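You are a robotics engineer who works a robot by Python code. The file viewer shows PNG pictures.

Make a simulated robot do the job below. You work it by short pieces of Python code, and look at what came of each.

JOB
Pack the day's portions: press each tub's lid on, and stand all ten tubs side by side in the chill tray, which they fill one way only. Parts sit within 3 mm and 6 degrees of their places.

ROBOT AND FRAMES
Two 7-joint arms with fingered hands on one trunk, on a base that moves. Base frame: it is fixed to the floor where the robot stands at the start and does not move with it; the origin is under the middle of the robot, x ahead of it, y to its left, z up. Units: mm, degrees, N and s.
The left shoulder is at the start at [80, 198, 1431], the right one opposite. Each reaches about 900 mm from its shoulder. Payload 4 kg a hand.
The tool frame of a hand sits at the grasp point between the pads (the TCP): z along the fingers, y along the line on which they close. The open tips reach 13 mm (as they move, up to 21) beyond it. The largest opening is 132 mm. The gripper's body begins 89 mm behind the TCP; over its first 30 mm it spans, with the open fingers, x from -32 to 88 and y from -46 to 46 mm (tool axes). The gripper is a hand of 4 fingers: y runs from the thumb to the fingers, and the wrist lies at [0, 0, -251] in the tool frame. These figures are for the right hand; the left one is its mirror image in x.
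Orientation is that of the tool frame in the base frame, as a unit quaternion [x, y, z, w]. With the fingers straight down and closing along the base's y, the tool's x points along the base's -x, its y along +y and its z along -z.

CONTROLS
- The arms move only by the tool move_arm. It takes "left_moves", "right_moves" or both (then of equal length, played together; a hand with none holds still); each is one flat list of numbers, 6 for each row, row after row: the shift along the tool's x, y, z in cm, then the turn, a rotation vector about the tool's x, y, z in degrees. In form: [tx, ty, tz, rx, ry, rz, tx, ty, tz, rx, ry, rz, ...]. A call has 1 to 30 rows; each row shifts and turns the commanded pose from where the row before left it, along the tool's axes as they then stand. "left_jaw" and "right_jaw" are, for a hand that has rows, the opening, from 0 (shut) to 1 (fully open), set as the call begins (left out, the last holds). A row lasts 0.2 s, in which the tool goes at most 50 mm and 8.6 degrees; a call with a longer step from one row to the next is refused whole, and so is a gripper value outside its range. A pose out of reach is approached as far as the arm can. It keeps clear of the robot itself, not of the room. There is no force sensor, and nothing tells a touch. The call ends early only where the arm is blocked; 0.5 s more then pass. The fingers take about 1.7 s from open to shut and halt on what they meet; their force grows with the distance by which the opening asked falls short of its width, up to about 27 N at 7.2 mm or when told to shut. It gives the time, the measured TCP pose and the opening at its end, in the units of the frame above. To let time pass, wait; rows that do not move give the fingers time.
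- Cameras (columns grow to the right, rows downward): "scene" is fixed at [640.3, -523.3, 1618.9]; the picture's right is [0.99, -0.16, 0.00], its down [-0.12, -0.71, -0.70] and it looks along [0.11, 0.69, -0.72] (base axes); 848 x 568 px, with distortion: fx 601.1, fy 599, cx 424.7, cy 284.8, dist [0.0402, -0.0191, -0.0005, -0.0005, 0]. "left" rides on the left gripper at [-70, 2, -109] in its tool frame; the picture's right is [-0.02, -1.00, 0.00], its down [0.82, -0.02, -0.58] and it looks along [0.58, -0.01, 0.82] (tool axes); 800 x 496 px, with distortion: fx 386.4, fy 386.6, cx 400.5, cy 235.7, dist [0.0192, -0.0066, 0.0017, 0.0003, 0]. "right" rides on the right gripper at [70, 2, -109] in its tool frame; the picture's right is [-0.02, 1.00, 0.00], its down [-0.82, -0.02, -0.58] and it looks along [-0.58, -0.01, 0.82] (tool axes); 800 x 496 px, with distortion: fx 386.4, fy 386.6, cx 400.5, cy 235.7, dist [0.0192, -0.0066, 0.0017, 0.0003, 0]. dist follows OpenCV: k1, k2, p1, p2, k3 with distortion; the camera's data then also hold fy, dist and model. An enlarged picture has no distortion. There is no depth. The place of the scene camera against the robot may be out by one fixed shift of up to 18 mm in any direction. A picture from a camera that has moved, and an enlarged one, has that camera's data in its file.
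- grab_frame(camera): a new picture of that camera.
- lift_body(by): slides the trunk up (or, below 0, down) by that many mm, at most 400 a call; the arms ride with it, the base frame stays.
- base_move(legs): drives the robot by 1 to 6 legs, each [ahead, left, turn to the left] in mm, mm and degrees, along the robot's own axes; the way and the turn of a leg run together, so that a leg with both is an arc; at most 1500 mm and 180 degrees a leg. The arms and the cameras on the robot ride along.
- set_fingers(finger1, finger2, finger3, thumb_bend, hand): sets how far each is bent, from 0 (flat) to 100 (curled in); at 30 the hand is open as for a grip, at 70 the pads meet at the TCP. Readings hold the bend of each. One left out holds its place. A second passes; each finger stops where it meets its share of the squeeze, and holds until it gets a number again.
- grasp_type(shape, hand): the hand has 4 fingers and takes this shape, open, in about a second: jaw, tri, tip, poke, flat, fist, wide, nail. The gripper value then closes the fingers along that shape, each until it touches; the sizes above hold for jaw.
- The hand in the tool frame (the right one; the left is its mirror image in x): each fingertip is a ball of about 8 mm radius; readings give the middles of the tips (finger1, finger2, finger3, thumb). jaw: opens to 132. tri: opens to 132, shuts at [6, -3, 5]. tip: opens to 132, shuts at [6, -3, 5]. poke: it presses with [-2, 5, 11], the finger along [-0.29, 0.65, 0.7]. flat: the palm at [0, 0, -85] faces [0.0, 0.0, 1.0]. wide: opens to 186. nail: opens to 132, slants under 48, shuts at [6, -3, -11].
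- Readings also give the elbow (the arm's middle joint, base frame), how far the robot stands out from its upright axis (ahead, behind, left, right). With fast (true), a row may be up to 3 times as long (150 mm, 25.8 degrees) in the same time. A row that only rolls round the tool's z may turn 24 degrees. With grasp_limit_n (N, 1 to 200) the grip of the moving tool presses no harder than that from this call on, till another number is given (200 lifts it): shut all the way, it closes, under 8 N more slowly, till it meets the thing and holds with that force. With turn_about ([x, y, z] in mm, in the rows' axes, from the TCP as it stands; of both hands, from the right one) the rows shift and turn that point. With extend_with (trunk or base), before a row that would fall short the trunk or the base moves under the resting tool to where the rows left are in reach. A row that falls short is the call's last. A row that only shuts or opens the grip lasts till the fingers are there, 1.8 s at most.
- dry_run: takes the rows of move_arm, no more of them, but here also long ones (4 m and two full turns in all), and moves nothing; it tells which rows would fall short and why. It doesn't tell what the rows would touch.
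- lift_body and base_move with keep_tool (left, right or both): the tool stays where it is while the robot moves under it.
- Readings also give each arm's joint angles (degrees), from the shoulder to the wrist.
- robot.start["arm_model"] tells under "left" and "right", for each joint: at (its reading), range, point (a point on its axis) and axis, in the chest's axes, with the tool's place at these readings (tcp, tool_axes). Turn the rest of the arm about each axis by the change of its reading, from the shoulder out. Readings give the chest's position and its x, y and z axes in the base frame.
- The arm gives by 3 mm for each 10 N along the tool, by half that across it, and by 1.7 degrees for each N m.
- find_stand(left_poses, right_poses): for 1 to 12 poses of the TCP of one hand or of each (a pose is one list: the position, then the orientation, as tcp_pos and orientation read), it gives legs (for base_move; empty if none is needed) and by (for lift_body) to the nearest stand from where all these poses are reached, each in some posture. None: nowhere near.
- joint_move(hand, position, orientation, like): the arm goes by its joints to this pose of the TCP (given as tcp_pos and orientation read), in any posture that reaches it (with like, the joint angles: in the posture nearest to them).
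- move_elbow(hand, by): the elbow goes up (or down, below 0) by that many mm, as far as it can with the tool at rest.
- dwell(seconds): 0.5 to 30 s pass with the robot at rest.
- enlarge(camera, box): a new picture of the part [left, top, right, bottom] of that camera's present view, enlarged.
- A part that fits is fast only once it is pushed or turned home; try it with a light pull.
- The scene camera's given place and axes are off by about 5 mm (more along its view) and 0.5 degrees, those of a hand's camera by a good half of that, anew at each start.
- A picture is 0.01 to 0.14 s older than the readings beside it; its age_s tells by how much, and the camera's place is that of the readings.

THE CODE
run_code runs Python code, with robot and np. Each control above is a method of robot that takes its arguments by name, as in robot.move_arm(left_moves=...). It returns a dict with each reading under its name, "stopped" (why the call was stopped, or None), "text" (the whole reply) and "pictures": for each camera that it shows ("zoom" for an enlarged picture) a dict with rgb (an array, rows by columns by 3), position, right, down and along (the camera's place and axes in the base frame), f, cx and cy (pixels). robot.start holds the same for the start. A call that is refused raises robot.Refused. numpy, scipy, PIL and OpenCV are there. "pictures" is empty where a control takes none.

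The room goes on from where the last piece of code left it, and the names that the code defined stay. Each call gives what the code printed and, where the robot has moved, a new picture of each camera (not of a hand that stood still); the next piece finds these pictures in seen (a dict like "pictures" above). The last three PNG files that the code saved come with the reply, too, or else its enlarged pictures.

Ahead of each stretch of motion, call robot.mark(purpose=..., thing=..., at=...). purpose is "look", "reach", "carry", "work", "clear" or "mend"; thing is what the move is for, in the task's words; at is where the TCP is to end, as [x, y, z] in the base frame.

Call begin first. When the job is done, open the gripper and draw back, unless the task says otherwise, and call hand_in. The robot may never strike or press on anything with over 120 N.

Request:
begin()

```text
The code runs in /workdir/runs/start0.
time_s: 0.0
left_tcp_pos: [391.9, 240.8, 987.5]
left_orientation: [0.0, 1.0, 0.001, 0.0]
left_gripper_width: 131.7
left_shape: jaw
left_bend: [30.0, 30.0, 30.0, 30.0]
left_fingertips: [[-17.6, 74.0, 5.0], [17.9, 74.2, 4.6], [18.5, -74.0, 4.6], [-18.1, -73.5, 5.1]]
left_joint angles: [7.9, -38.6, 69.5, 78.1, 53.8, -139.9, 135.9]
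left_elbow: [90.5, 200.0, 1175.1]
right_tcp_pos: [382.6, -66.8, 986.9]
right_orientation: [0.0, 1.0, 0.001, 0.0]
right_gripper_width: 132.0
right_shape: jaw
right_bend: [30.0, 30.0, 30.0, 30.0]
right_fingertips: [[17.8, 73.8, 4.8], [-18.2, 74.4, 5.2], [-17.4, -73.6, 4.5], [18.5, -73.6, 5.0]]
right_joint angles: [-23.3, -32.2, 64.3, 78.5, 56.3, -143.2, -10.3]
right_elbow: [107.4, -185.4, 1166.9]
trunk travel left (down, up): [-840.0, 0.0]
robot x, y, heading: [2.5, -0.6, 0.0]
stands out: [486.0, 275.0, 325.0, 306.0]
chest position: [1.4, 1.0, 1428.9]
chest axes: [[1.0, 0.0, -0.0012], [0.0, 1.0, -0.0003], [0.0012, 0.0003, 1.0]]
at 0 s; pictures: scene, right, left
```

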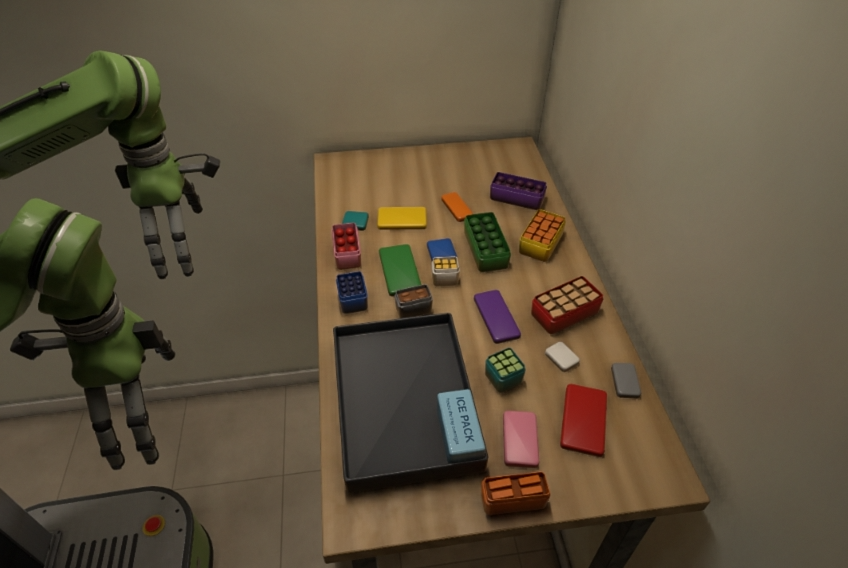

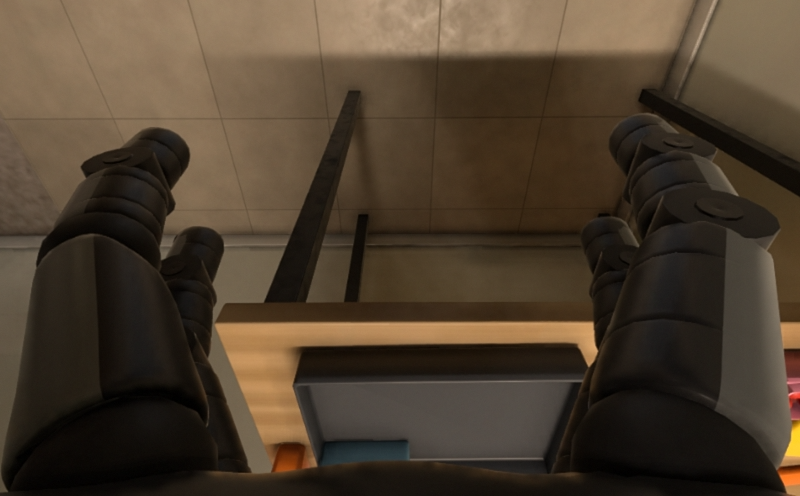

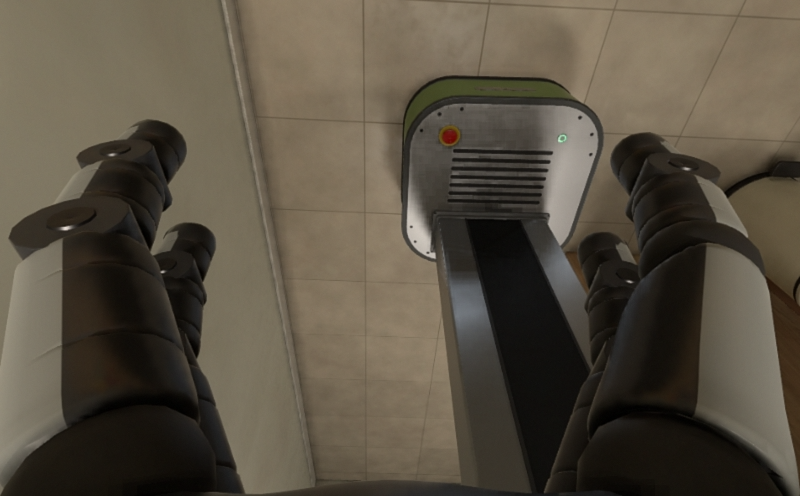

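```python
import json, pprint
from PIL import Image
s=robot.start
print(s.keys())
for k,v in s['pictures'].items():
    print(k,{a:b for a,b in v.items() if a!='rgb'})
pprint.pprint(s['arm_model'])
r=robot.enlarge(camera='scene',box=[310,130,720,540])
print(r['text'])
print({a:b for a,b in r['pictures']['zoom'].items() if a!='rgb'}, r['pictures']['zoom']['rgb'].shape)
```

```text
dict_keys(['stopped', 'text', 'time_s', 'left_tcp_pos', 'left_orientation', 'left_gripper_width', 'left_shape', 'left_bend', 'left_fingertips', 'left_joint angles', 'left_elbow', 'right_tcp_pos', 'right_orientation', 'right_gripper_width', 'right_shape', 'right_bend', 'right_fingertips', 'right_joint angles', 'right_elbow', 'trunk travel left (down, up)', 'robot x, y, heading', 'stands out', 'chest position', 'chest axes', 'pictures', 'arm_model'])
scene {'position': array([ 640.3, -523.3, 1618.9]), 'right': array([ 0.9867, -0.1626,  0.    ]), 'down': array([-0.1169, -0.7092, -0.6952]), 'along': array([ 0.1131,  0.6859, -0.7188]), 'f': 601.1, 'cx': 424.7, 'cy': 284.8, 'fy': 599.0, 'dist': array([ 0.0402, -0.0191, -0.0005, -0.0005,  0.    ]), 'model': 'radial', 'age_s': 0.038}
right {'position': array([ 311.6,  -66.1, 1095.3]), 'right': array([ 2.740e-02,  9.996e-01, -7.000e-04]), 'down': array([ 0.816 , -0.0219,  0.5777]), 'along': array([ 0.5774, -0.0164, -0.8162]), 'f': 386.4, 'cx': 400.5, 'cy': 235.7, 'fy': 386.6, 'dist': array([ 0.0192, -0.0066,  0.0017,  0.0003,  0.    ]), 'model': 'radial', 'age_s': 0.034}
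left {'position': array([ 460.1,  242.5, 1094.9]), 'right': array([ 0.0239, -0.9997, -0.0018]), 'down': array([-0.8165, -0.0206,  0.577 ]), 'along': array([-0.5769, -0.0123, -0.8168]), 'f': 386.4, 'cx': 400.5, 'cy': 235.7, 'fy': 386.6, 'dist': array([ 0.0192, -0.0066,  0.0017,  0.0003,  0.    ]), 'model': 'radial', 'age_s': 0.041}
{'left': {'at': [7.91, -38.63, 69.54, 78.05, 53.8, -139.9, 135.89],
          'axis': [[-0.0012, -0.0003, 1.0],
                   [0.1377, -0.9905, -0.0001],
                   [0.1377, -0.9905, -0.0001],
                   [0.1377, -0.9905, -0.0001],
                   [-0.9364, -0.1301, -0.3259],
                   [-0.6235, -0.6031, 0.4975],
                   [-0.0025, -0.0018, 1.0]],
          'point': [[78.2, 197.1, 100.3],
                    [78.4, 197.1, 0.3],
                    [-25.3, 182.7, -131.0],
                    [90.9, 198.9, -256.5],
                    [193.9, 213.2, -258.7],
                    [388.2, 240.2, -191.1],
                    [388.4, 240.3, -261.1]],
          'range': [[-107.0, 107.0],
                    [-66.0, 124.0],
                    [-26.0, 95.0],
                    [2.0, 147.0],
                    [-164.0, 164.0],
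                    [-164.0, 164.0],
                    [-172.0, 172.0]],
          'slides': [False, False, False, False, False, False, False],
          'tcp': [388.8, 240.7, -442.4],
          'tool_axes': [[-1.0, 0.0008, -0.0025],
                        [0.0008, 1.0, 0.0018],
                        [0.0025, 0.0018, -1.0]]},
 'right': {'at': [-23.34, -32.2, 64.27, 78.52, 56.32, -143.21, -10.33],
           'axis': [[0.0012, 0.0003, -1.0],
                    [0.3962, -0.9182, 0.0002],
                    [0.3962, -0.9182, 0.0002],
                    [0.3962, -0.9182, 0.0002],
                    [0.8591, 0.3708, 0.3528],
                    [0.8534, -0.1548, -0.4977],
                    [0.0029, -0.0001, -1.0]],
           'point': [[78.2, -198.0, 100.2],
                     [78.4, -197.9, 0.2],
                     [-3.6, -233.4, -142.0],
                     [106.4, -185.9, -265.1],
                     [202.0, -144.7, -264.3],
                     [380.2, -67.7, -191.1],
                     [380.4, -67.7, -261.1]],
           'range': [[-107.0, 107.0],
                     [-66.0, 124.0],
                     [-26.0, 95.0],
                     [2.0, 147.0],
                     [-164.0, 164.0],
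                     [-164.0, 164.0],
                     [-172.0, 172.0]],
           'slides': [False, False, False, False, False, False, False],
           'tcp': [380.9, -67.7, -442.5],
           'tool_axes': [[-1.0, -0.0006, -0.0029],
                         [-0.0006, 1.0, -0.0001],
                         [0.0029, -0.0001, -1.0]]}}
1.40 times; it has an f, cx and cy of its own
{'position': array([ 640.3, -523.3, 1618.9]), 'right': array([ 0.9867, -0.1626,  0.    ]), 'down': array([-0.1169, -0.7092, -0.6952]), 'along': array([ 0.1131,  0.6859, -0.7188]), 'f': 840.0, 'cx': 299.2, 'cy': 216.2, 'age_s': 0.038} (572, 848, 3)
at 0 s; pictures: 002_zoom.png
```

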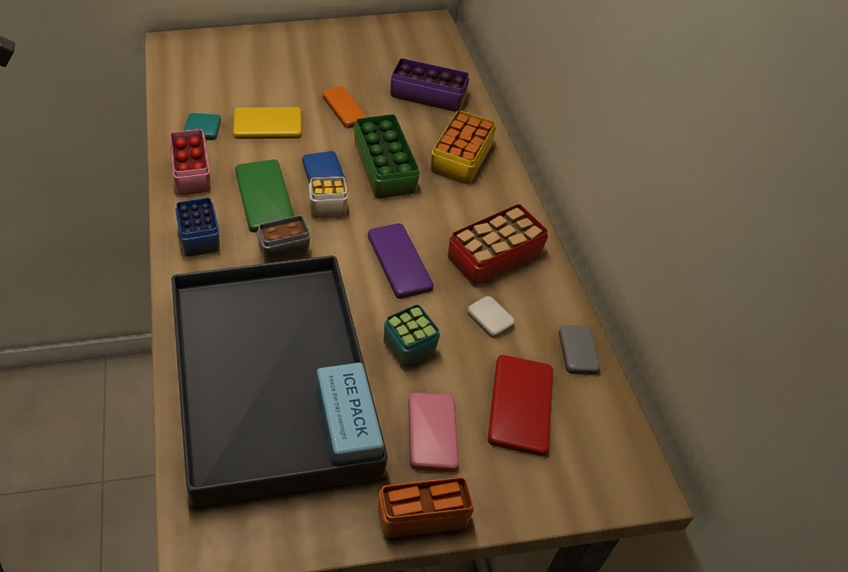

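```python
import pickle, os
Z={}
def zoom(name,box,cam='scene'):
    r=robot.enlarge(camera=cam,box=box)
    p=r['pictures']['zoom']; Z[name]=p
    Image.fromarray(p['rgb']).save(f'{name}.png')
    print(name,p['rgb'].shape,p['f'],p['cx'],p['cy'])
    return p
zoom('tray',[320,305,530,500])
zoom('a',[320,180,480,320])
zoom('b',[430,160,600,290])
```

```text
tray (572, 848, 3) 1764.7 422.9 -59.4
a (572, 848, 3) 2448.4 524.3 427.7
b (572, 848, 3) 2638.4 28.6 548.6
at 0 s; pictures: tray.png, a.png, b.png
```

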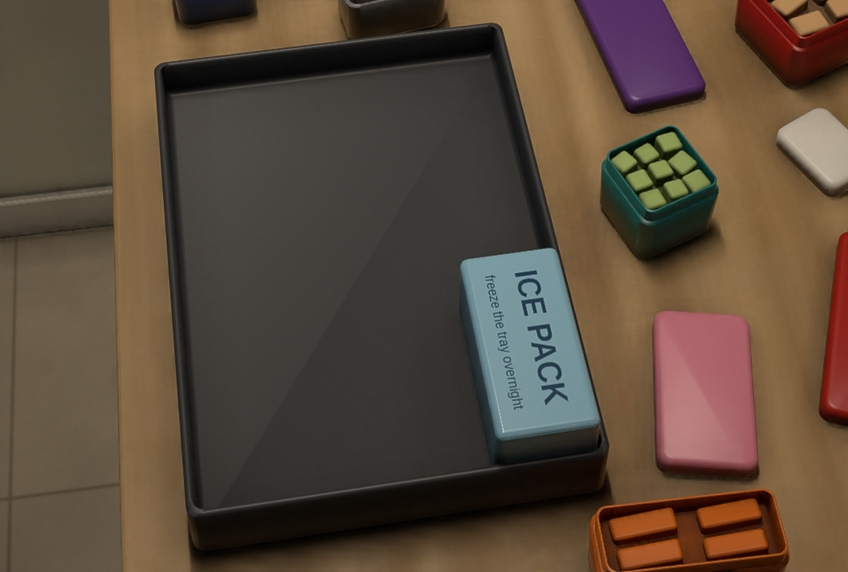

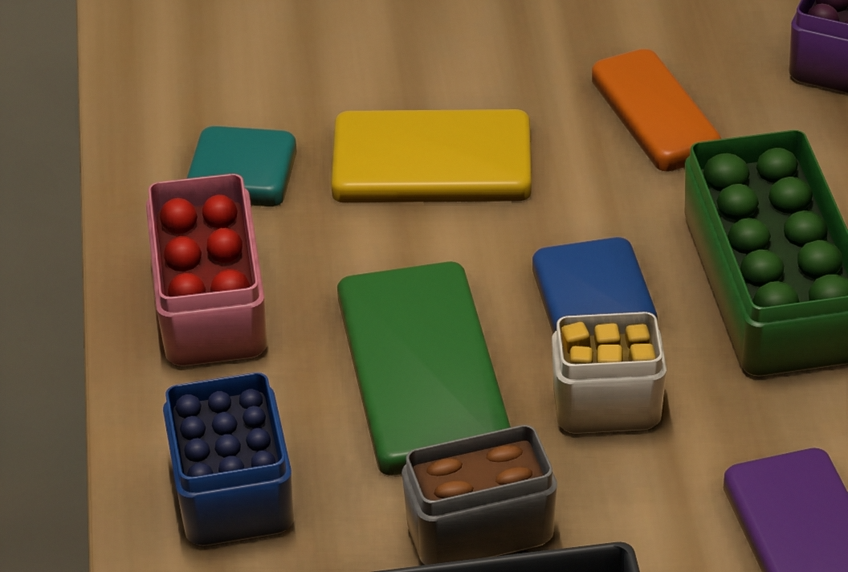

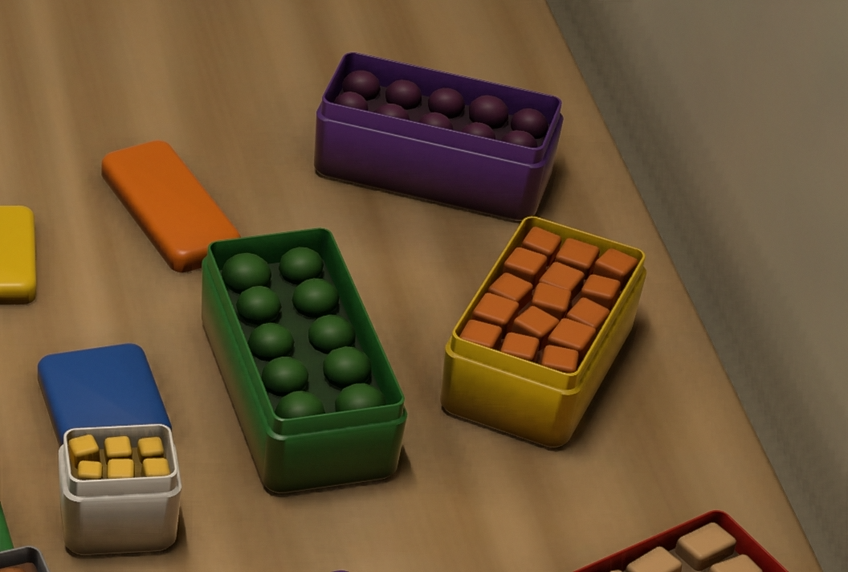

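```python
zoom('c',[460,265,650,400])
zoom('d',[465,370,660,520])
zoom('tableL',[300,120,720,568])
```

```text
c (572, 848, 3) 2540.5 -124.5 83.7
d (572, 848, 3) 2294.7 -99.4 -324.8
tableL (572, 848, 3) 769.3 316.1 210.7
at 0 s; pictures: c.png, d.png, tableL.png
```

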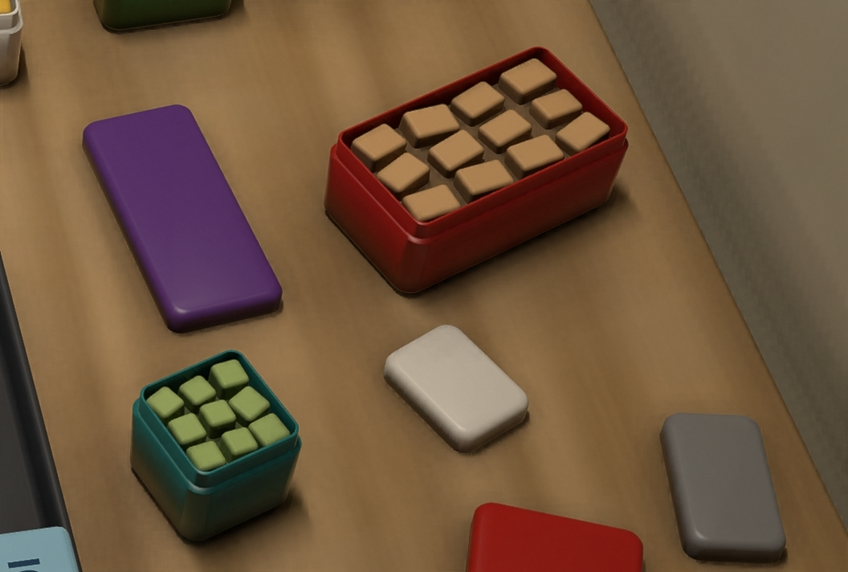

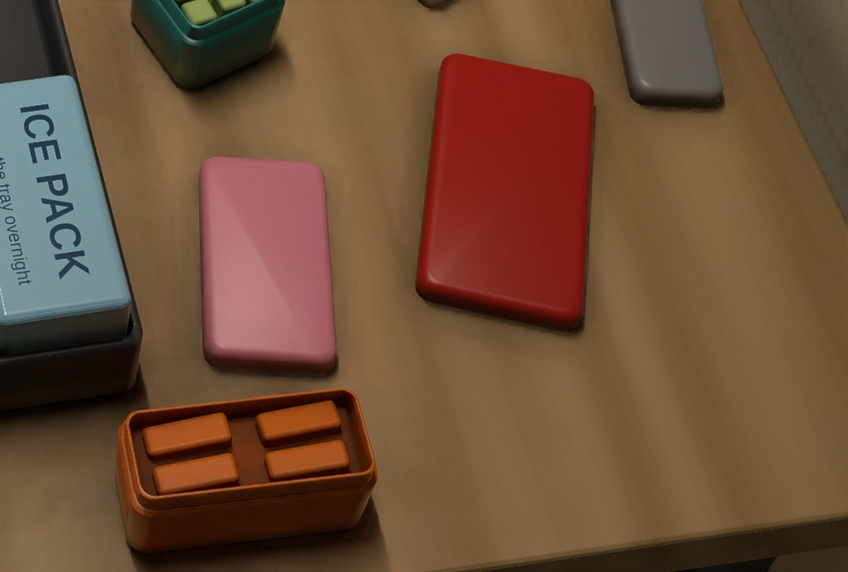

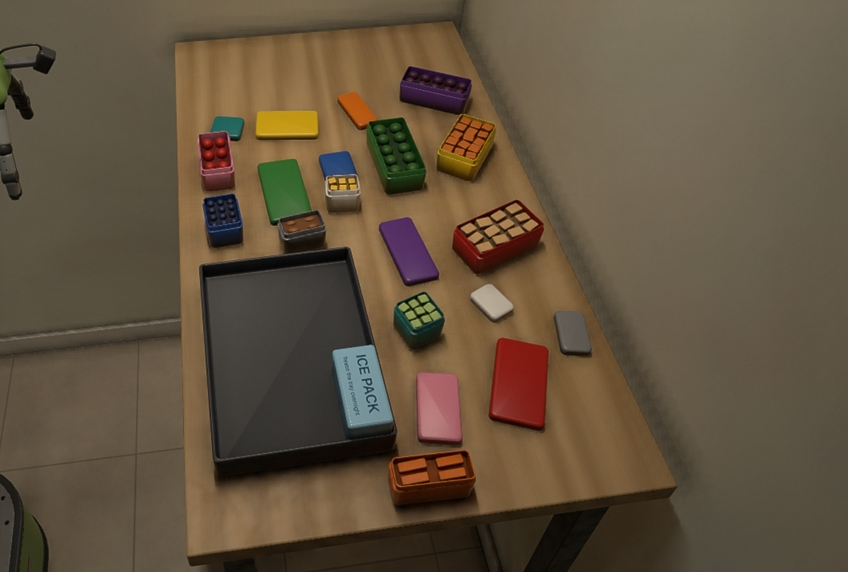

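```python
import cv2
def ray(p,u,v):
    f=p['f']; fy=p.get('fy',f)
    if 'dist' in p:
        K=np.array([[f,0,p['cx']],[0,fy,p['cy']],[0,0,1.]])
        xy=cv2.undistortPoints(np.array([[[u,v]]],float),K,np.array(p['dist'],float))[0,0]
    else: xy=np.array([(u-p['cx'])/f,(v-p['cy'])/fy])
    d=np.array(p['right'])*xy[0]+np.array(p['down'])*xy[1]+np.array(p['along'])
    return np.array(p['position'],float),d/np.linalg.norm(d)
def onz(p,u,v,z):
    o,d=ray(p,u,v); return o+d*(z-o[2])/d[2]
def proj(p,P):
    P=np.atleast_2d(np.array(P,float))-np.array(p['position'])
    R=np.array([p['right'],p['down'],p['along']])
    c=P@R.T; x=c[:,0]/c[:,2]; y=c[:,1]/c[:,2]
    if 'dist' in p:
        k1,k2,p1,p2,k3=p['dist']; r2=x*x+y*y; g=1+k1*r2+k2*r2*r2+k3*r2**3
        x,y=x*g+2*p1*x*y+p2*(r2+2*x*x), y*g+p1*(r2+2*y*y)+2*p2*x*y
    return np.stack([x*p['f']+p['cx'],y*p.get('fy',p['f'])+p['cy']],1)
def tri(*obs):
    A=np.zeros((3,3));b=np.zeros(3);rs=[]
    for p,u,v in obs:
        o,d=ray(p,u,v);M=np.eye(3)-np.outer(d,d);A+=M;b+=M@o;rs.append((o,M))
    X=np.linalg.solve(A,b)
    return X,[np.linalg.norm(M@(X-o)) for o,M in rs]
zoom('rc',[200,290,420,490],'right')
zoom('rc2',[480,290,700,490],'right')
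zoom('corner',[305,460,445,568])
```

```text
rc (499, 800, 3) 975.2 627.1 -135.9
rc2 (499, 800, 3) 973.9 -72.9 -134.7
corner (572, 848, 3) 3209.2 687.7 -934.5
at 0 s; pictures: rc.png, rc2.png, corner.png
```

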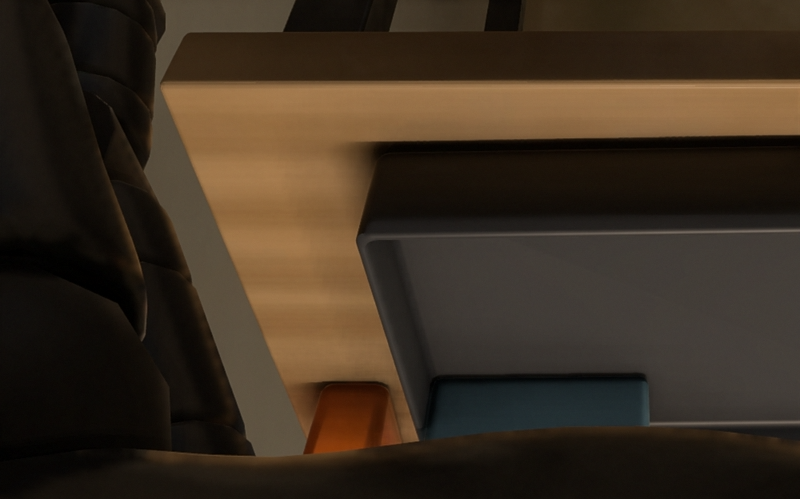

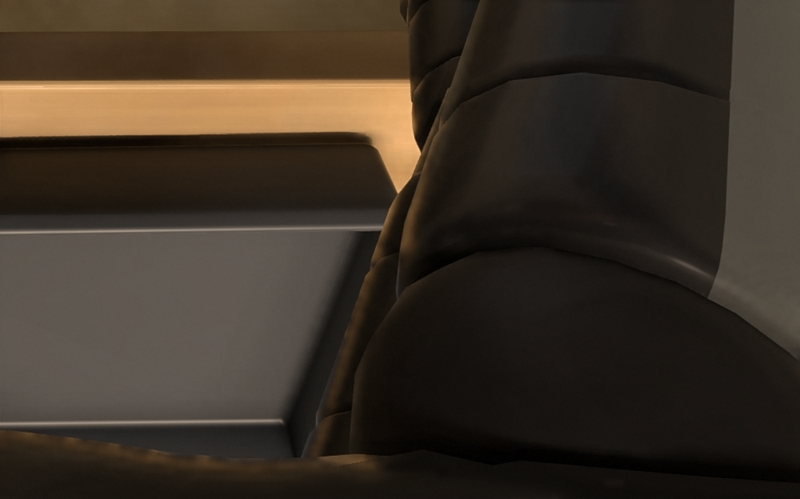

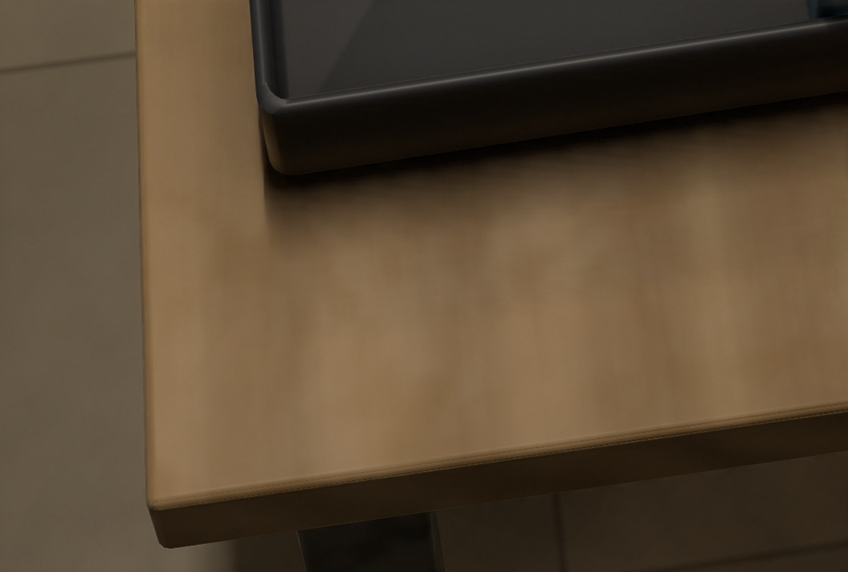

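```python
print(tri((Z['rc'],161,83),(Z['corner'],148,505)))
print(tri((Z['rc'],187,33),(Z['corner'],163,549)))
print(tri((Z['rc'],360,236),(Z['corner'],262,103)))
print(tri((Z['rc2'],286,422),(Z['tray'],493,57)))
S=s['pictures']['scene']
for z in [800,820,830]:
    print(z,[onz(S,*uv,z).round(1) for uv in [(324,557),(708,502),(532,137),(314,153)]])
```

```text
(array([ 563.2037056 , -234.04879601,  864.35437153]), [np.float64(0.03840012908310213), np.float64(0.03840012908301926)])
(array([ 563.86852479, -234.78777333,  839.37213943]), [np.float64(0.31604930786166624), np.float64(0.316049307861852)])
(array([ 597.48643405, -161.71733789,  902.9441097 ]), [np.float64(1.3120008845579292), np.float64(1.3120008845578541)])
(array([779.68763213,  85.79533264, 880.35566046]), [np.float64(1.5141452689827595), np.float64(1.5141452689827837)])
800 [array([ 558.2, -211.5,  800. ]), array([1089.7, -222.6,  800. ]), array([1114.7,  719.1,  800. ]), array([579.1, 736.3, 800. ])]
820 [array([ 560.2, -219.1,  820. ]), array([1078.7, -230. ,  820. ]), array([1103.1,  688.8,  820. ]), array([580.6, 705.5, 820. ])]
830 [array([ 561.2, -222.9,  830. ]), array([1073.2, -233.6,  830. ]), array([1097.3,  673.6,  830. ]), array([581.4, 690.1, 830. ])]
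at 0 s; pictures: none, as the robot has not moved
```

```python
def mosaic(cam='scene',x0=305,x1=720,y0=150,y1=545,w=140,h=94):
    tiles=[]
    for y in range(y0,y1,h-6):
        for x in range(x0,x1,w-6):
            box=[x,y,min(x+w,848),min(y+h,568)]
            tiles.append(robot.enlarge(camera=cam,box=box)['pictures']['zoom'])
    return tiles
def stitch(tiles,f=3600.):
    # tiles share position and axes: stitch to one pinhole picture
    xs=[];ys=[]
    for t in tiles:
        H,W=t['rgb'].shape[:2]
        xs+= [(-t['cx'])/t['f'],(W-1-t['cx'])/t['f']]; ys+=[(-t['cy'])/t['f'],(H-1-t['cy'])/t['f']]
    cx=-min(xs)*f; cy=-min(ys)*f; W=int((max(xs)-min(xs))*f)+1; H=int((max(ys)-min(ys))*f)+1
    acc=np.zeros((H,W,3),np.float32); wt=np.zeros((H,W),np.float32)
    for t in tiles:
        k=f/t['f']; M=np.array([[k,0,cx-k*t['cx']],[0,k,cy-k*t['cy']]])
        h,w=t['rgb'].shape[:2]
        wy=np.minimum(np.arange(h),np.arange(h)[::-1])[:,None]; wx=np.minimum(np.arange(w),np.arange(w)[::-1])[None,:]
        ww=(np.minimum(np.minimum(wy,wx),20)/20.).astype(np.float32)**2
        W_=cv2.warpAffine(ww,M,(W,H)); acc+=cv2.warpAffine(t['rgb'].astype(np.float32),M,(W,H),flags=cv2.INTER_CUBIC,borderMode=cv2.BORDER_REPLICATE)*W_[...,None]; wt+=W_
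    out={k:tiles[0][k] for k in ['position','right','down','along']}
    out.update(rgb=np.clip(acc/np.maximum(wt,1e-6)[...,None],0,255).astype(np.uint8),f=f,cx=cx,cy=cy)
    return out
import time
t0=time.time()
T0=mosaic(); M0=stitch(T0); print(len(T0),time.time()-t0,[round(t['f']) for t in T0],M0['rgb'].shape)
def topview(p,z,xr=(540,1120),yr=(-260,640),k=1.5):
    # picture: right = +x, up = +y
    xs=np.arange(xr[0],xr[1],1/k); ys=np.arange(yr[1],yr[0],-1/k)
    X,Y=np.meshgrid(xs,ys); P=np.stack([X.ravel(),Y.ravel(),np.full(X.size,z)],1)
    uv=proj(p,P).astype(np.float32).reshape(X.shape+(2,))
    return cv2.remap(p['rgb'],uv[...,0],uv[...,1],cv2.INTER_LINEAR)
im=topview(M0,876)
Image.fromarray(im).save('top.png')
pickle.dump(M0,open('M0.pkl','wb'))
```

```text
20 18.325197219848633 [3648, 3650, 3652, 3664, 3642, 3642, 3652, 3674, 3648, 3649, 3652, 3670, 3652, 3654, 3658, 3664, 3662, 3664, 3688, 3724] (2506, 3217, 3)
at 0 s; pictures: top.png
```

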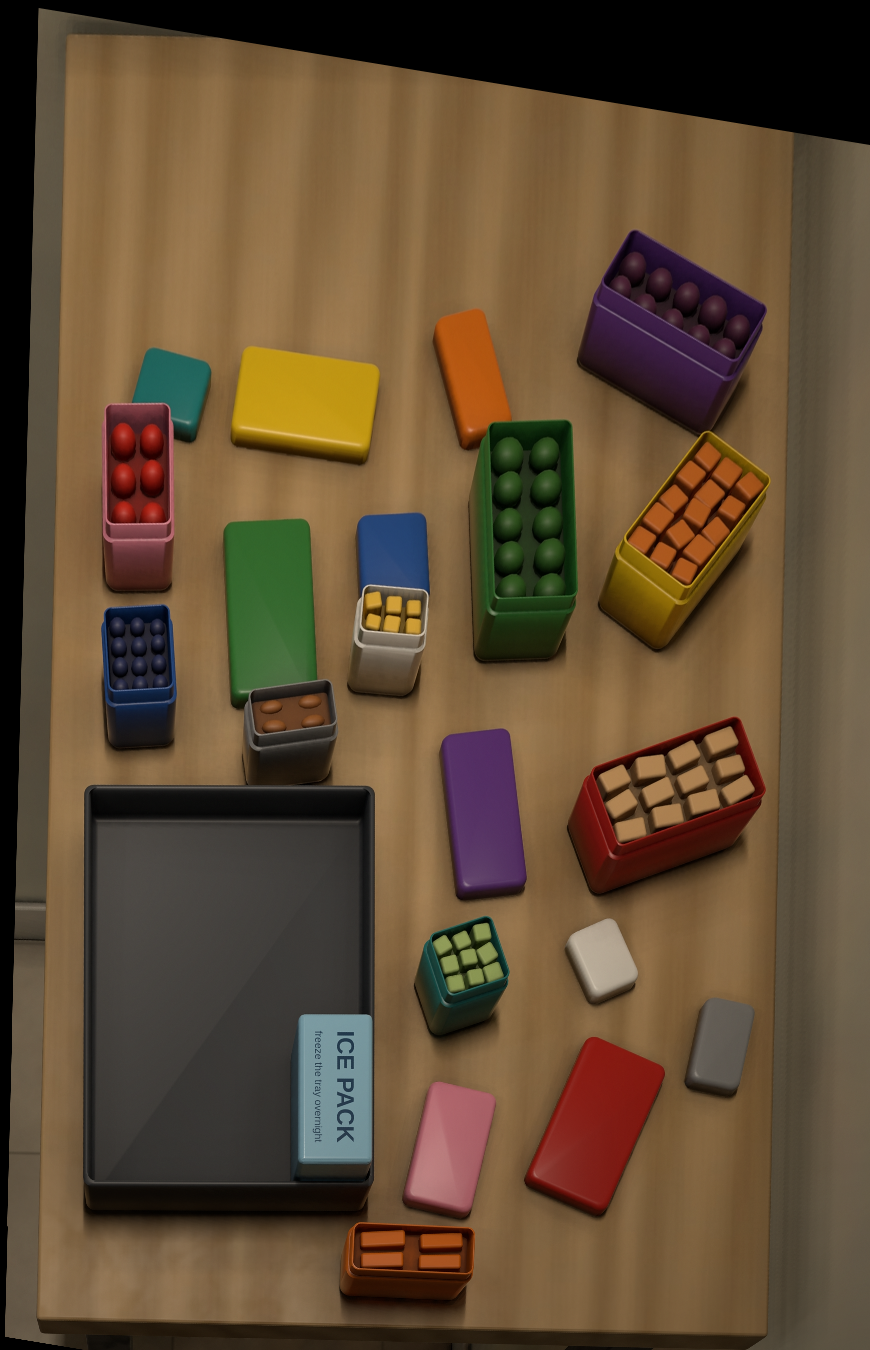

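```python
def crop(p,P,hw=300,hh=220,k=1.5,name=None,draw=None):
    u,v=proj(p,P)[0]
    M=np.array([[k,0,-k*(u-hw)],[0,k,-k*(v-hh)]])
    im=cv2.warpAffine(p['rgb'],M,(int(2*hw*k),int(2*hh*k)),flags=cv2.INTER_CUBIC)
    q=dict(p); q.update(rgb=im,f=p['f']*k,cx=k*(p['cx']-(u-hw)),cy=k*(p['cy']-(v-hh)))
    if 'fy' in p: q['fy']=p['fy']*k
    if name: Image.fromarray(im).save(name+'.png')
    return q
def gam(im,g=0.6): return (255*(im/255.)**g).astype(np.uint8)
def save(im,name): Image.fromarray(im).save(name+'.png')
q=crop(M0,[860,-40,885],k=1.6);save(gam(q['rgb']),'p1')
q=crop(M0,[760,190,885],k=1.6);save(gam(q['rgb']),'p2')
q=crop(M0,[810,-185,885],k=1.6,hw=340);save(gam(q['rgb']),'p3')
```

```text
at 0 s; pictures: p1.png, p2.png, p3.png
```

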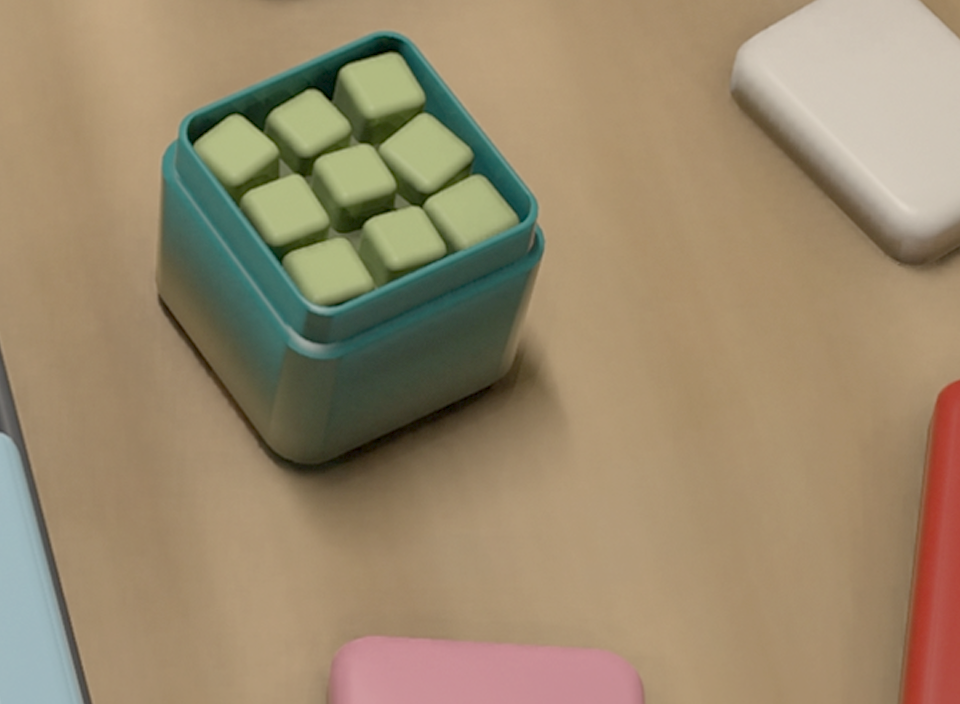

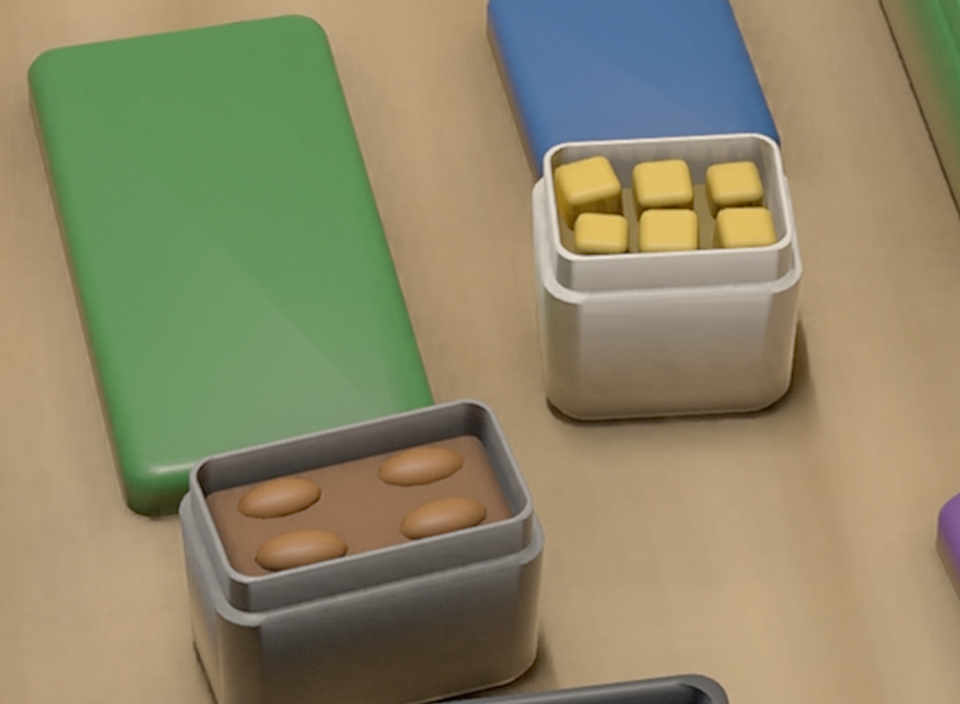

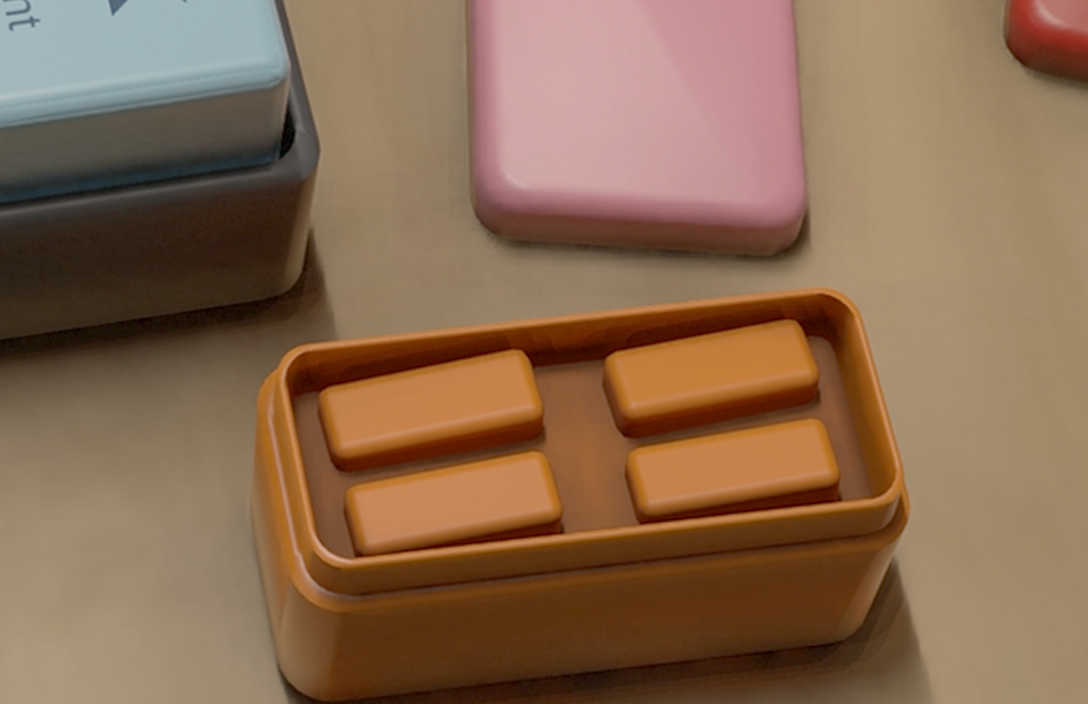

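```python
from scipy.optimize import least_squares
from scipy.ndimage import map_coordinates, gaussian_filter
from scipy.spatial import ConvexHull
ZT=864.
def tv2w(u,v,z): 
    P=np.array([540+u/1.5,640-v/1.5,876.]); o=np.array(M0['position']); return o+(P-o)*(z-o[2])/(P[2]-o[2])
def rect_from(c,z):
    P=np.array([tv2w(u,v,z)[:2] for u,v in c]); a=(P[1]-P[0]+P[2]-P[3])/2; b=(P[3]-P[0]+P[2]-P[1])/2
    if np.linalg.norm(a)<np.linalg.norm(b): a,b=b,a
    yaw=(np.degrees(np.arctan2(a[1],a[0]))+90)%180-90
    return [*P.mean(0),yaw,np.linalg.norm(a),np.linalg.norm(b)]
tc=dict(pink=[(106,404),(170,404),(168,523),(108,523)],blue=[(104,607),(169,605),(174,685),(109,688)],gray=[(246,688),(331,680),(335,722),(253,733)],white=[(362,586),(428,589),(424,634),(360,630)],green=[(486,422),(571,421),(576,595),(492,598)],purple=[(634,230),(767,306),(733,361),(601,283)],yellow=[(708,431),(771,479),(687,588),(623,539)],red=[(592,770),(740,717),(765,793),(616,846)],teal=[(430,937),(491,917),(509,977),(447,995)],orange=[(354,1223),(473,1226),(473,1273),(351,1269)])
lc=dict(teal=[(148,347),(213,365),(196,430),(131,412)],yellow=[(243,346),(381,365),(368,448),(231,430)],orange=[(432,316),(483,308),(512,425),(461,437)],green=[(222,521),(309,518),(319,690),(231,695)],blue=[(356,515),(426,513),(430,600),(359,603)],purple=[(440,733),(509,728),(526,884),(456,890)],white=[(564,937),(616,917),(639,973),(590,995)],gray=[(708,997),(756,1005),(737,1087),(686,1078)],red=[(590,1035),(667,1068),(603,1207),(526,1172)],pink=[(433,1081),(497,1094),(468,1211),(403,1197)])
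tub0={k:rect_from(v,ZT+48) for k,v in tc.items()}
lid0={k:rect_from(v,ZT+11) for k,v in lc.items()}
for k in tc: print(k,np.round(tub0[k],1),np.round(lid0[k],1))
def rr(L,W,r,ns=12,nc=4):
    # rounded rectangle: points and outward normals
    P=[];N=[]
    for i in range(4):
        a=i*np.pi/2; n=np.array([np.cos(a),np.sin(a)]); t=np.array([-n[1],n[0]])
        d,h=((L/2,W/2) if i%2==0 else (W/2,L/2))
        for s_ in np.linspace(-1,1,ns): P.append(n*d+t*s_*(h-r)); N.append(n)
        c=n*(d-r)+t*(h-r)
        for b in np.linspace(0,np.pi/2,nc+2)[1:-1]:
            m=n*np.cos(b)+t*np.sin(b); P.append(c+m*r); N.append(m)
    return np.array(P),np.array(N)
def R2(a): a=np.radians(a); return np.array([[np.cos(a),-np.sin(a)],[np.sin(a),np.cos(a)]])
def loop(x,y,yaw,L,W,r,z,**k):
    P,N=rr(L,W,r,**k); R=R2(yaw); P=P@R.T+[x,y]; N=N@R.T
    return np.c_[P,np.full(len(P),z)],np.c_[N,np.zeros(len(P))]
def drawloops(q,loops,col=(0,255,255),im=None):
    if im is None: im=gam(q['rgb']).copy()
    for P in loops:
        uv=proj(q,P); cv2.polylines(im,[np.round(uv*16).astype(np.int32)],True,col,1,cv2.LINE_AA,4)
    return im
def tubloops(x,y,yaw,L,W,z0=ZT,Hb=40,H=48,ins=2):
    return [loop(x,y,yaw,L,W,7,z0)[0],loop(x,y,yaw,L,W,7,z0+Hb)[0],loop(x,y,yaw,L-2*ins,W-2*ins,5,z0+H)[0]]
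ims=[]
for k in ['teal','white','red','purple']:
    x,y,yaw,L,W=tub0[k]; q=crop(M0,[x,y,890],hw=260,hh=200,k=1.2)
    ims.append(drawloops(q,tubloops(x,y,yaw,L+4,W+4)))
save(np.vstack([np.hstack(ims[:2]),np.hstack(ims[2:])]),'p1')
```

```text
pink [632.4 289.6 -90.   75.5  39.3] [ 840.4 -123.3   75.8   80.2   44. ]
blue [633.  173.7 -86.4  51.2  41.3] [802.1 269.2 -87.7  58.5  47.1]
gray [729.6 135.9   6.5  53.3  27.8] [1021.7  -53.9   75.9   56.1   33.5]
white [794.5 196.8  -3.1  41.3  28.3] [941.9   3.7 -66.7  41.4  36.5]
green [881.9 260.7 -88.2 111.1  53.6] [720.3 237.  -86.9 115.7  58.5]
purple [978.6 396.5 -30.2  97.2  40.3] [862.1 101.7 -84.  105.1  46.5]
yellow [987.2 260.6  52.1  87.2  50.7] [744.  376.4  -7.7  92.6  56.4]
red [975.1  87.9  19.6 100.   50.7] [ 938.1 -106.4   65.1  101.5   56.2]
teal [842.5 -23.1  17.2  40.8  39. ] [654.7 382.2 -15.5  45.   44.9]
orange [ 806.7 -207.9   -1.7   76.5   29.5] [855.  393.6 -76.3  81.8  34.7]
at 0 s; pictures: p1.png
```

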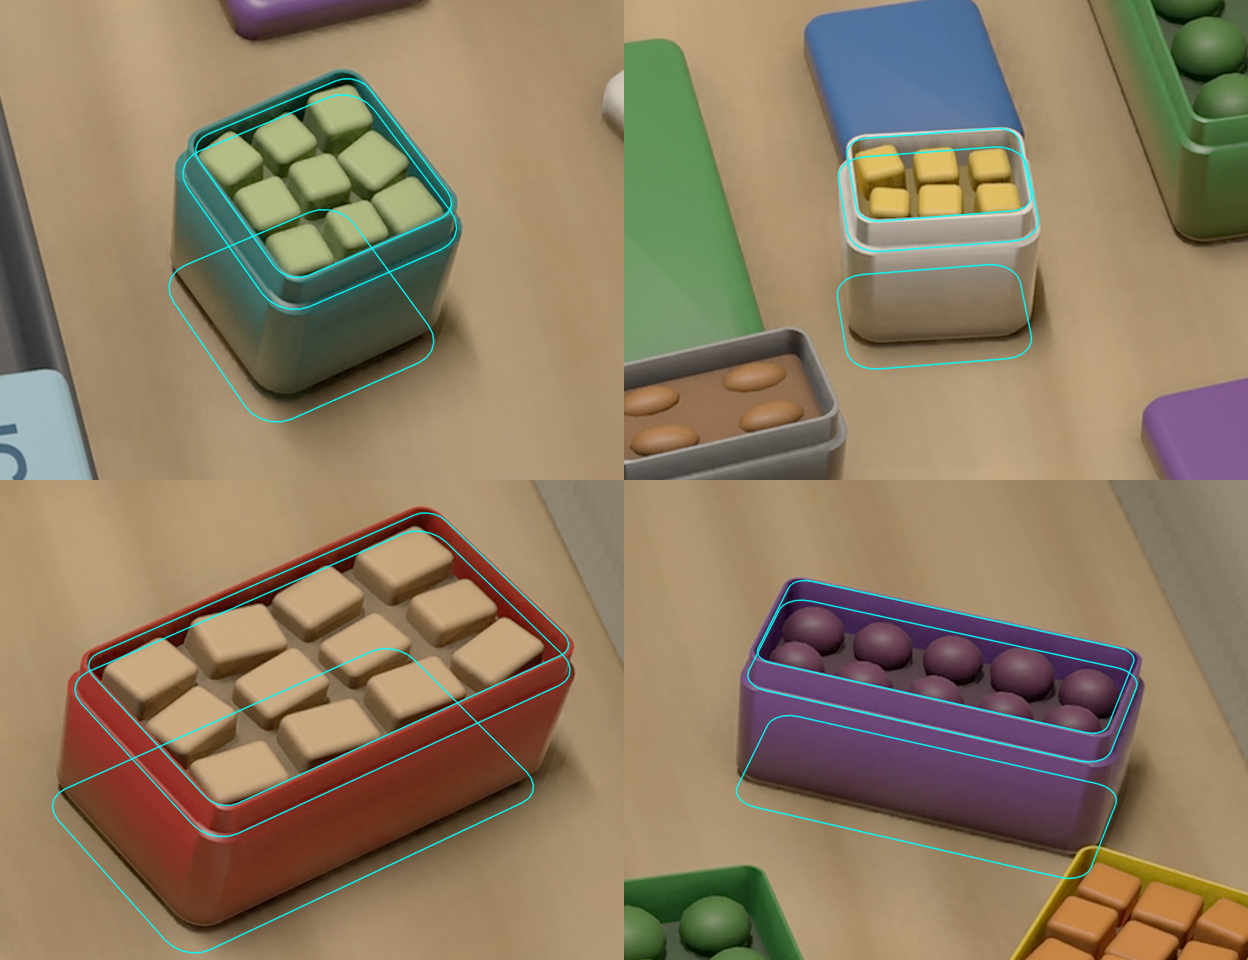

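```python
def prep(p,sig=1.2):
    im=(p['rgb'].astype(np.float32)/255.)**0.6*255
    p['_im']=cv2.GaussianBlur(im,(0,0),sig); return p
def edge_search(p,uv,n,rng,prior=True):
    ts=np.arange(-rng-1,rng+1.01,0.5)
    pts=uv[:,None,:]+n[:,None,:]*ts[None,:,None]
    tt=np.stack([-n[:,1],n[:,0]],1)
    v=0
    for o in (-2,0,2):
        q=(pts+tt[:,None,:]*o).astype(np.float32)
        v=v+cv2.remap(p['_im'],q[...,0],q[...,1],cv2.INTER_LINEAR)/3
    g=np.linalg.norm(v[:,4:]-v[:,:-4],axis=2)/2; tg=ts[2:-2]
    gw=g*(np.exp(-0.5*(tg/(rng*0.8))**2)[None] if prior else 1)
    i=np.clip(gw.argmax(1),1,len(tg)-2); a=np.arange(len(i))
    y0,y1,y2=g[a,i-1],g[a,i],g[a,i+1]; d=np.clip(0.5*(y0-y2)/np.minimum(y0-2*y1+y2,-1e-6),-1,1)
    return tg[i]+d*0.5,y1
def img_normals(p,P,T):
    uv=proj(p,P); t=proj(p,P+T*0.5)-uv; t/=np.linalg.norm(t,axis=1)[:,None]+1e-9
    return uv,np.stack([t[:,1],-t[:,0]],1)
def tang(N): return np.stack([-N[:,1],N[:,0],0*N[:,0]],1)
def tub_pts(x,y,yaw,L,W,z0,Hb,H,ins,tp,r=7.,rn=5.):
    A,NA=loop(x,y,yaw,L-2*ins,W-2*ins,rn,z0+H)
    B,NB=loop(x,y,yaw,L,W,r,z0+Hb)
    C,NC=loop(x,y,yaw,L-2*tp,W-2*tp,r,z0+0.5)
    return A,B,C,NA
def tub_edges(p,par,sel=None):
    A,B,C,N=tub_pts(*par); o=np.array(p['position'])
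    if sel is None:
        d=o-B; d/=np.linalg.norm(d,axis=1)[:,None]; fc=(d*N).sum(1)
        dC=o-C; dC/=np.linalg.norm(dC,axis=1)[:,None]; fC=(dC*N).sum(1)
        sel=(np.ones(len(A),bool),fc>-0.08,fC>0.12)
    P=np.vstack([A[sel[0]],B[sel[1]],C[sel[2]]]); T=np.vstack([tang(N)[s_] for s_ in sel])
    return P,T,sel
def fit_edges(items,x0,rngs=(10,7,5,4,3),extra=None,fs=0.7,ming=2.0):
    # items: list of (picture, fn(x,sel)->P,T,sel)
    x=np.array(x0,float)
    for rng in rngs:
        obs=[]
        for p,fn in items:
            P,T,sel=fn(x,None); uv,n=img_normals(p,P,T)
            t,g=edge_search(p,uv,n,rng); H_,W_=p['rgb'].shape[:2]
            w=np.clip(g/6,0,1)*(g>ming)*(uv[:,0]>3)*(uv[:,0]<W_-3)*(uv[:,1]>3)*(uv[:,1]<H_-3)
            if '_mask' in p: w=w*(p['_mask'][np.clip(uv[:,1].astype(int),0,H_-1),np.clip(uv[:,0].astype(int),0,W_-1)])
            obs.append((p,fn,sel,uv+n*t[:,None],n,w))
        def res(x):
            r=[((proj(p,fn(x,sel)[0])-tgt)*n).sum(1)*w for p,fn,sel,tgt,n,w in obs]
            if extra: r.append(extra(x))
            return np.concatenate(r)
        sol=least_squares(res,x,loss='cauchy',f_scale=max(fs,rng/5)); x=sol.x
    return x,np.median(np.abs(sol.fun))
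prep(M0,1.5)
tubf={}
for k in tc:
    x,y,yaw,L,W=rect_from(tc[k],ZT+41)
    x0=[x,y,yaw,L+5,W+5,34,41,2,0.5]
    fn=lambda v,sel: tub_edges(M0,[*v[:5],ZT,*v[5:]],sel)
    v,e=fit_edges([(M0,fn)],x0,extra=lambda v:np.array([(v[7]-2)*.5,(v[8]-.5)*.5,(v[6]-v[5]-7)*.5]))
    tubf[k]=v; print(k,v.round(1),round(e,2))
def showtubs(keys,name):
    ims=[]
    for k in keys:
        v=tubf[k]; q=crop(M0,[v[0],v[1],885],hw=260,hh=200,k=1.1)
        ims.append(drawloops(q,tub_pts(*v[:5],ZT,*v[5:])[:3]))
    while len(ims)%2: ims.append(ims[0]*0)
    save(np.vstack([np.hstack(ims[i:i+2]) for i in range(0,len(ims),2)]),name)
ks=list(tc); showtubs(ks[:4],'p1'); showtubs(ks[4:],'p2')
```

```text
pink [ 6.320e+02  2.973e+02 -8.940e+01  7.750e+01  4.060e+01  3.290e+01
  4.190e+01  3.000e-01 -1.900e+00] 0.13
blue [ 6.325e+02  1.792e+02 -8.660e+01  5.820e+01  4.620e+01  3.550e+01
  4.160e+01  3.000e+00  6.000e-01] 0.19
gray [7.317e+02 1.441e+02 7.800e+00 5.960e+01 3.550e+01 3.320e+01 3.840e+01
 3.600e+00 2.000e-01] 0.24
white [796.  203.5  -5.1  47.5  36.9  36.5  42.    3.7   1.6] 0.19
green [ 8.851e+02  2.679e+02 -8.790e+01  1.158e+02  5.650e+01  3.450e+01
  4.200e+01  1.900e+00 -2.000e-01] 0.15
purple [981.3 404.3 -30.5 105.3  45.4  35.2  42.3   2.6   1.2] 0.15
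yellow [989.5 266.8  52.6  92.7  57.1  35.8  42.6   2.6   1.3] 0.17
red [ 9.793e+02  9.600e+01  1.980e+01  1.062e+02  5.890e+01  3.350e+01
  3.960e+01  2.900e+00 -7.000e-01] 0.29
teal [850.1  -4.3  18.3  46.2  46.   15.8  22.8   2.1  -8.9] 0.29
orange [ 8.093e+02 -2.031e+02 -2.700e+00  8.160e+01  3.360e+01  3.110e+01
  3.730e+01  2.400e+00 -4.000e-01] 0.23
at 0 s; pictures: p1.png, p2.png
```

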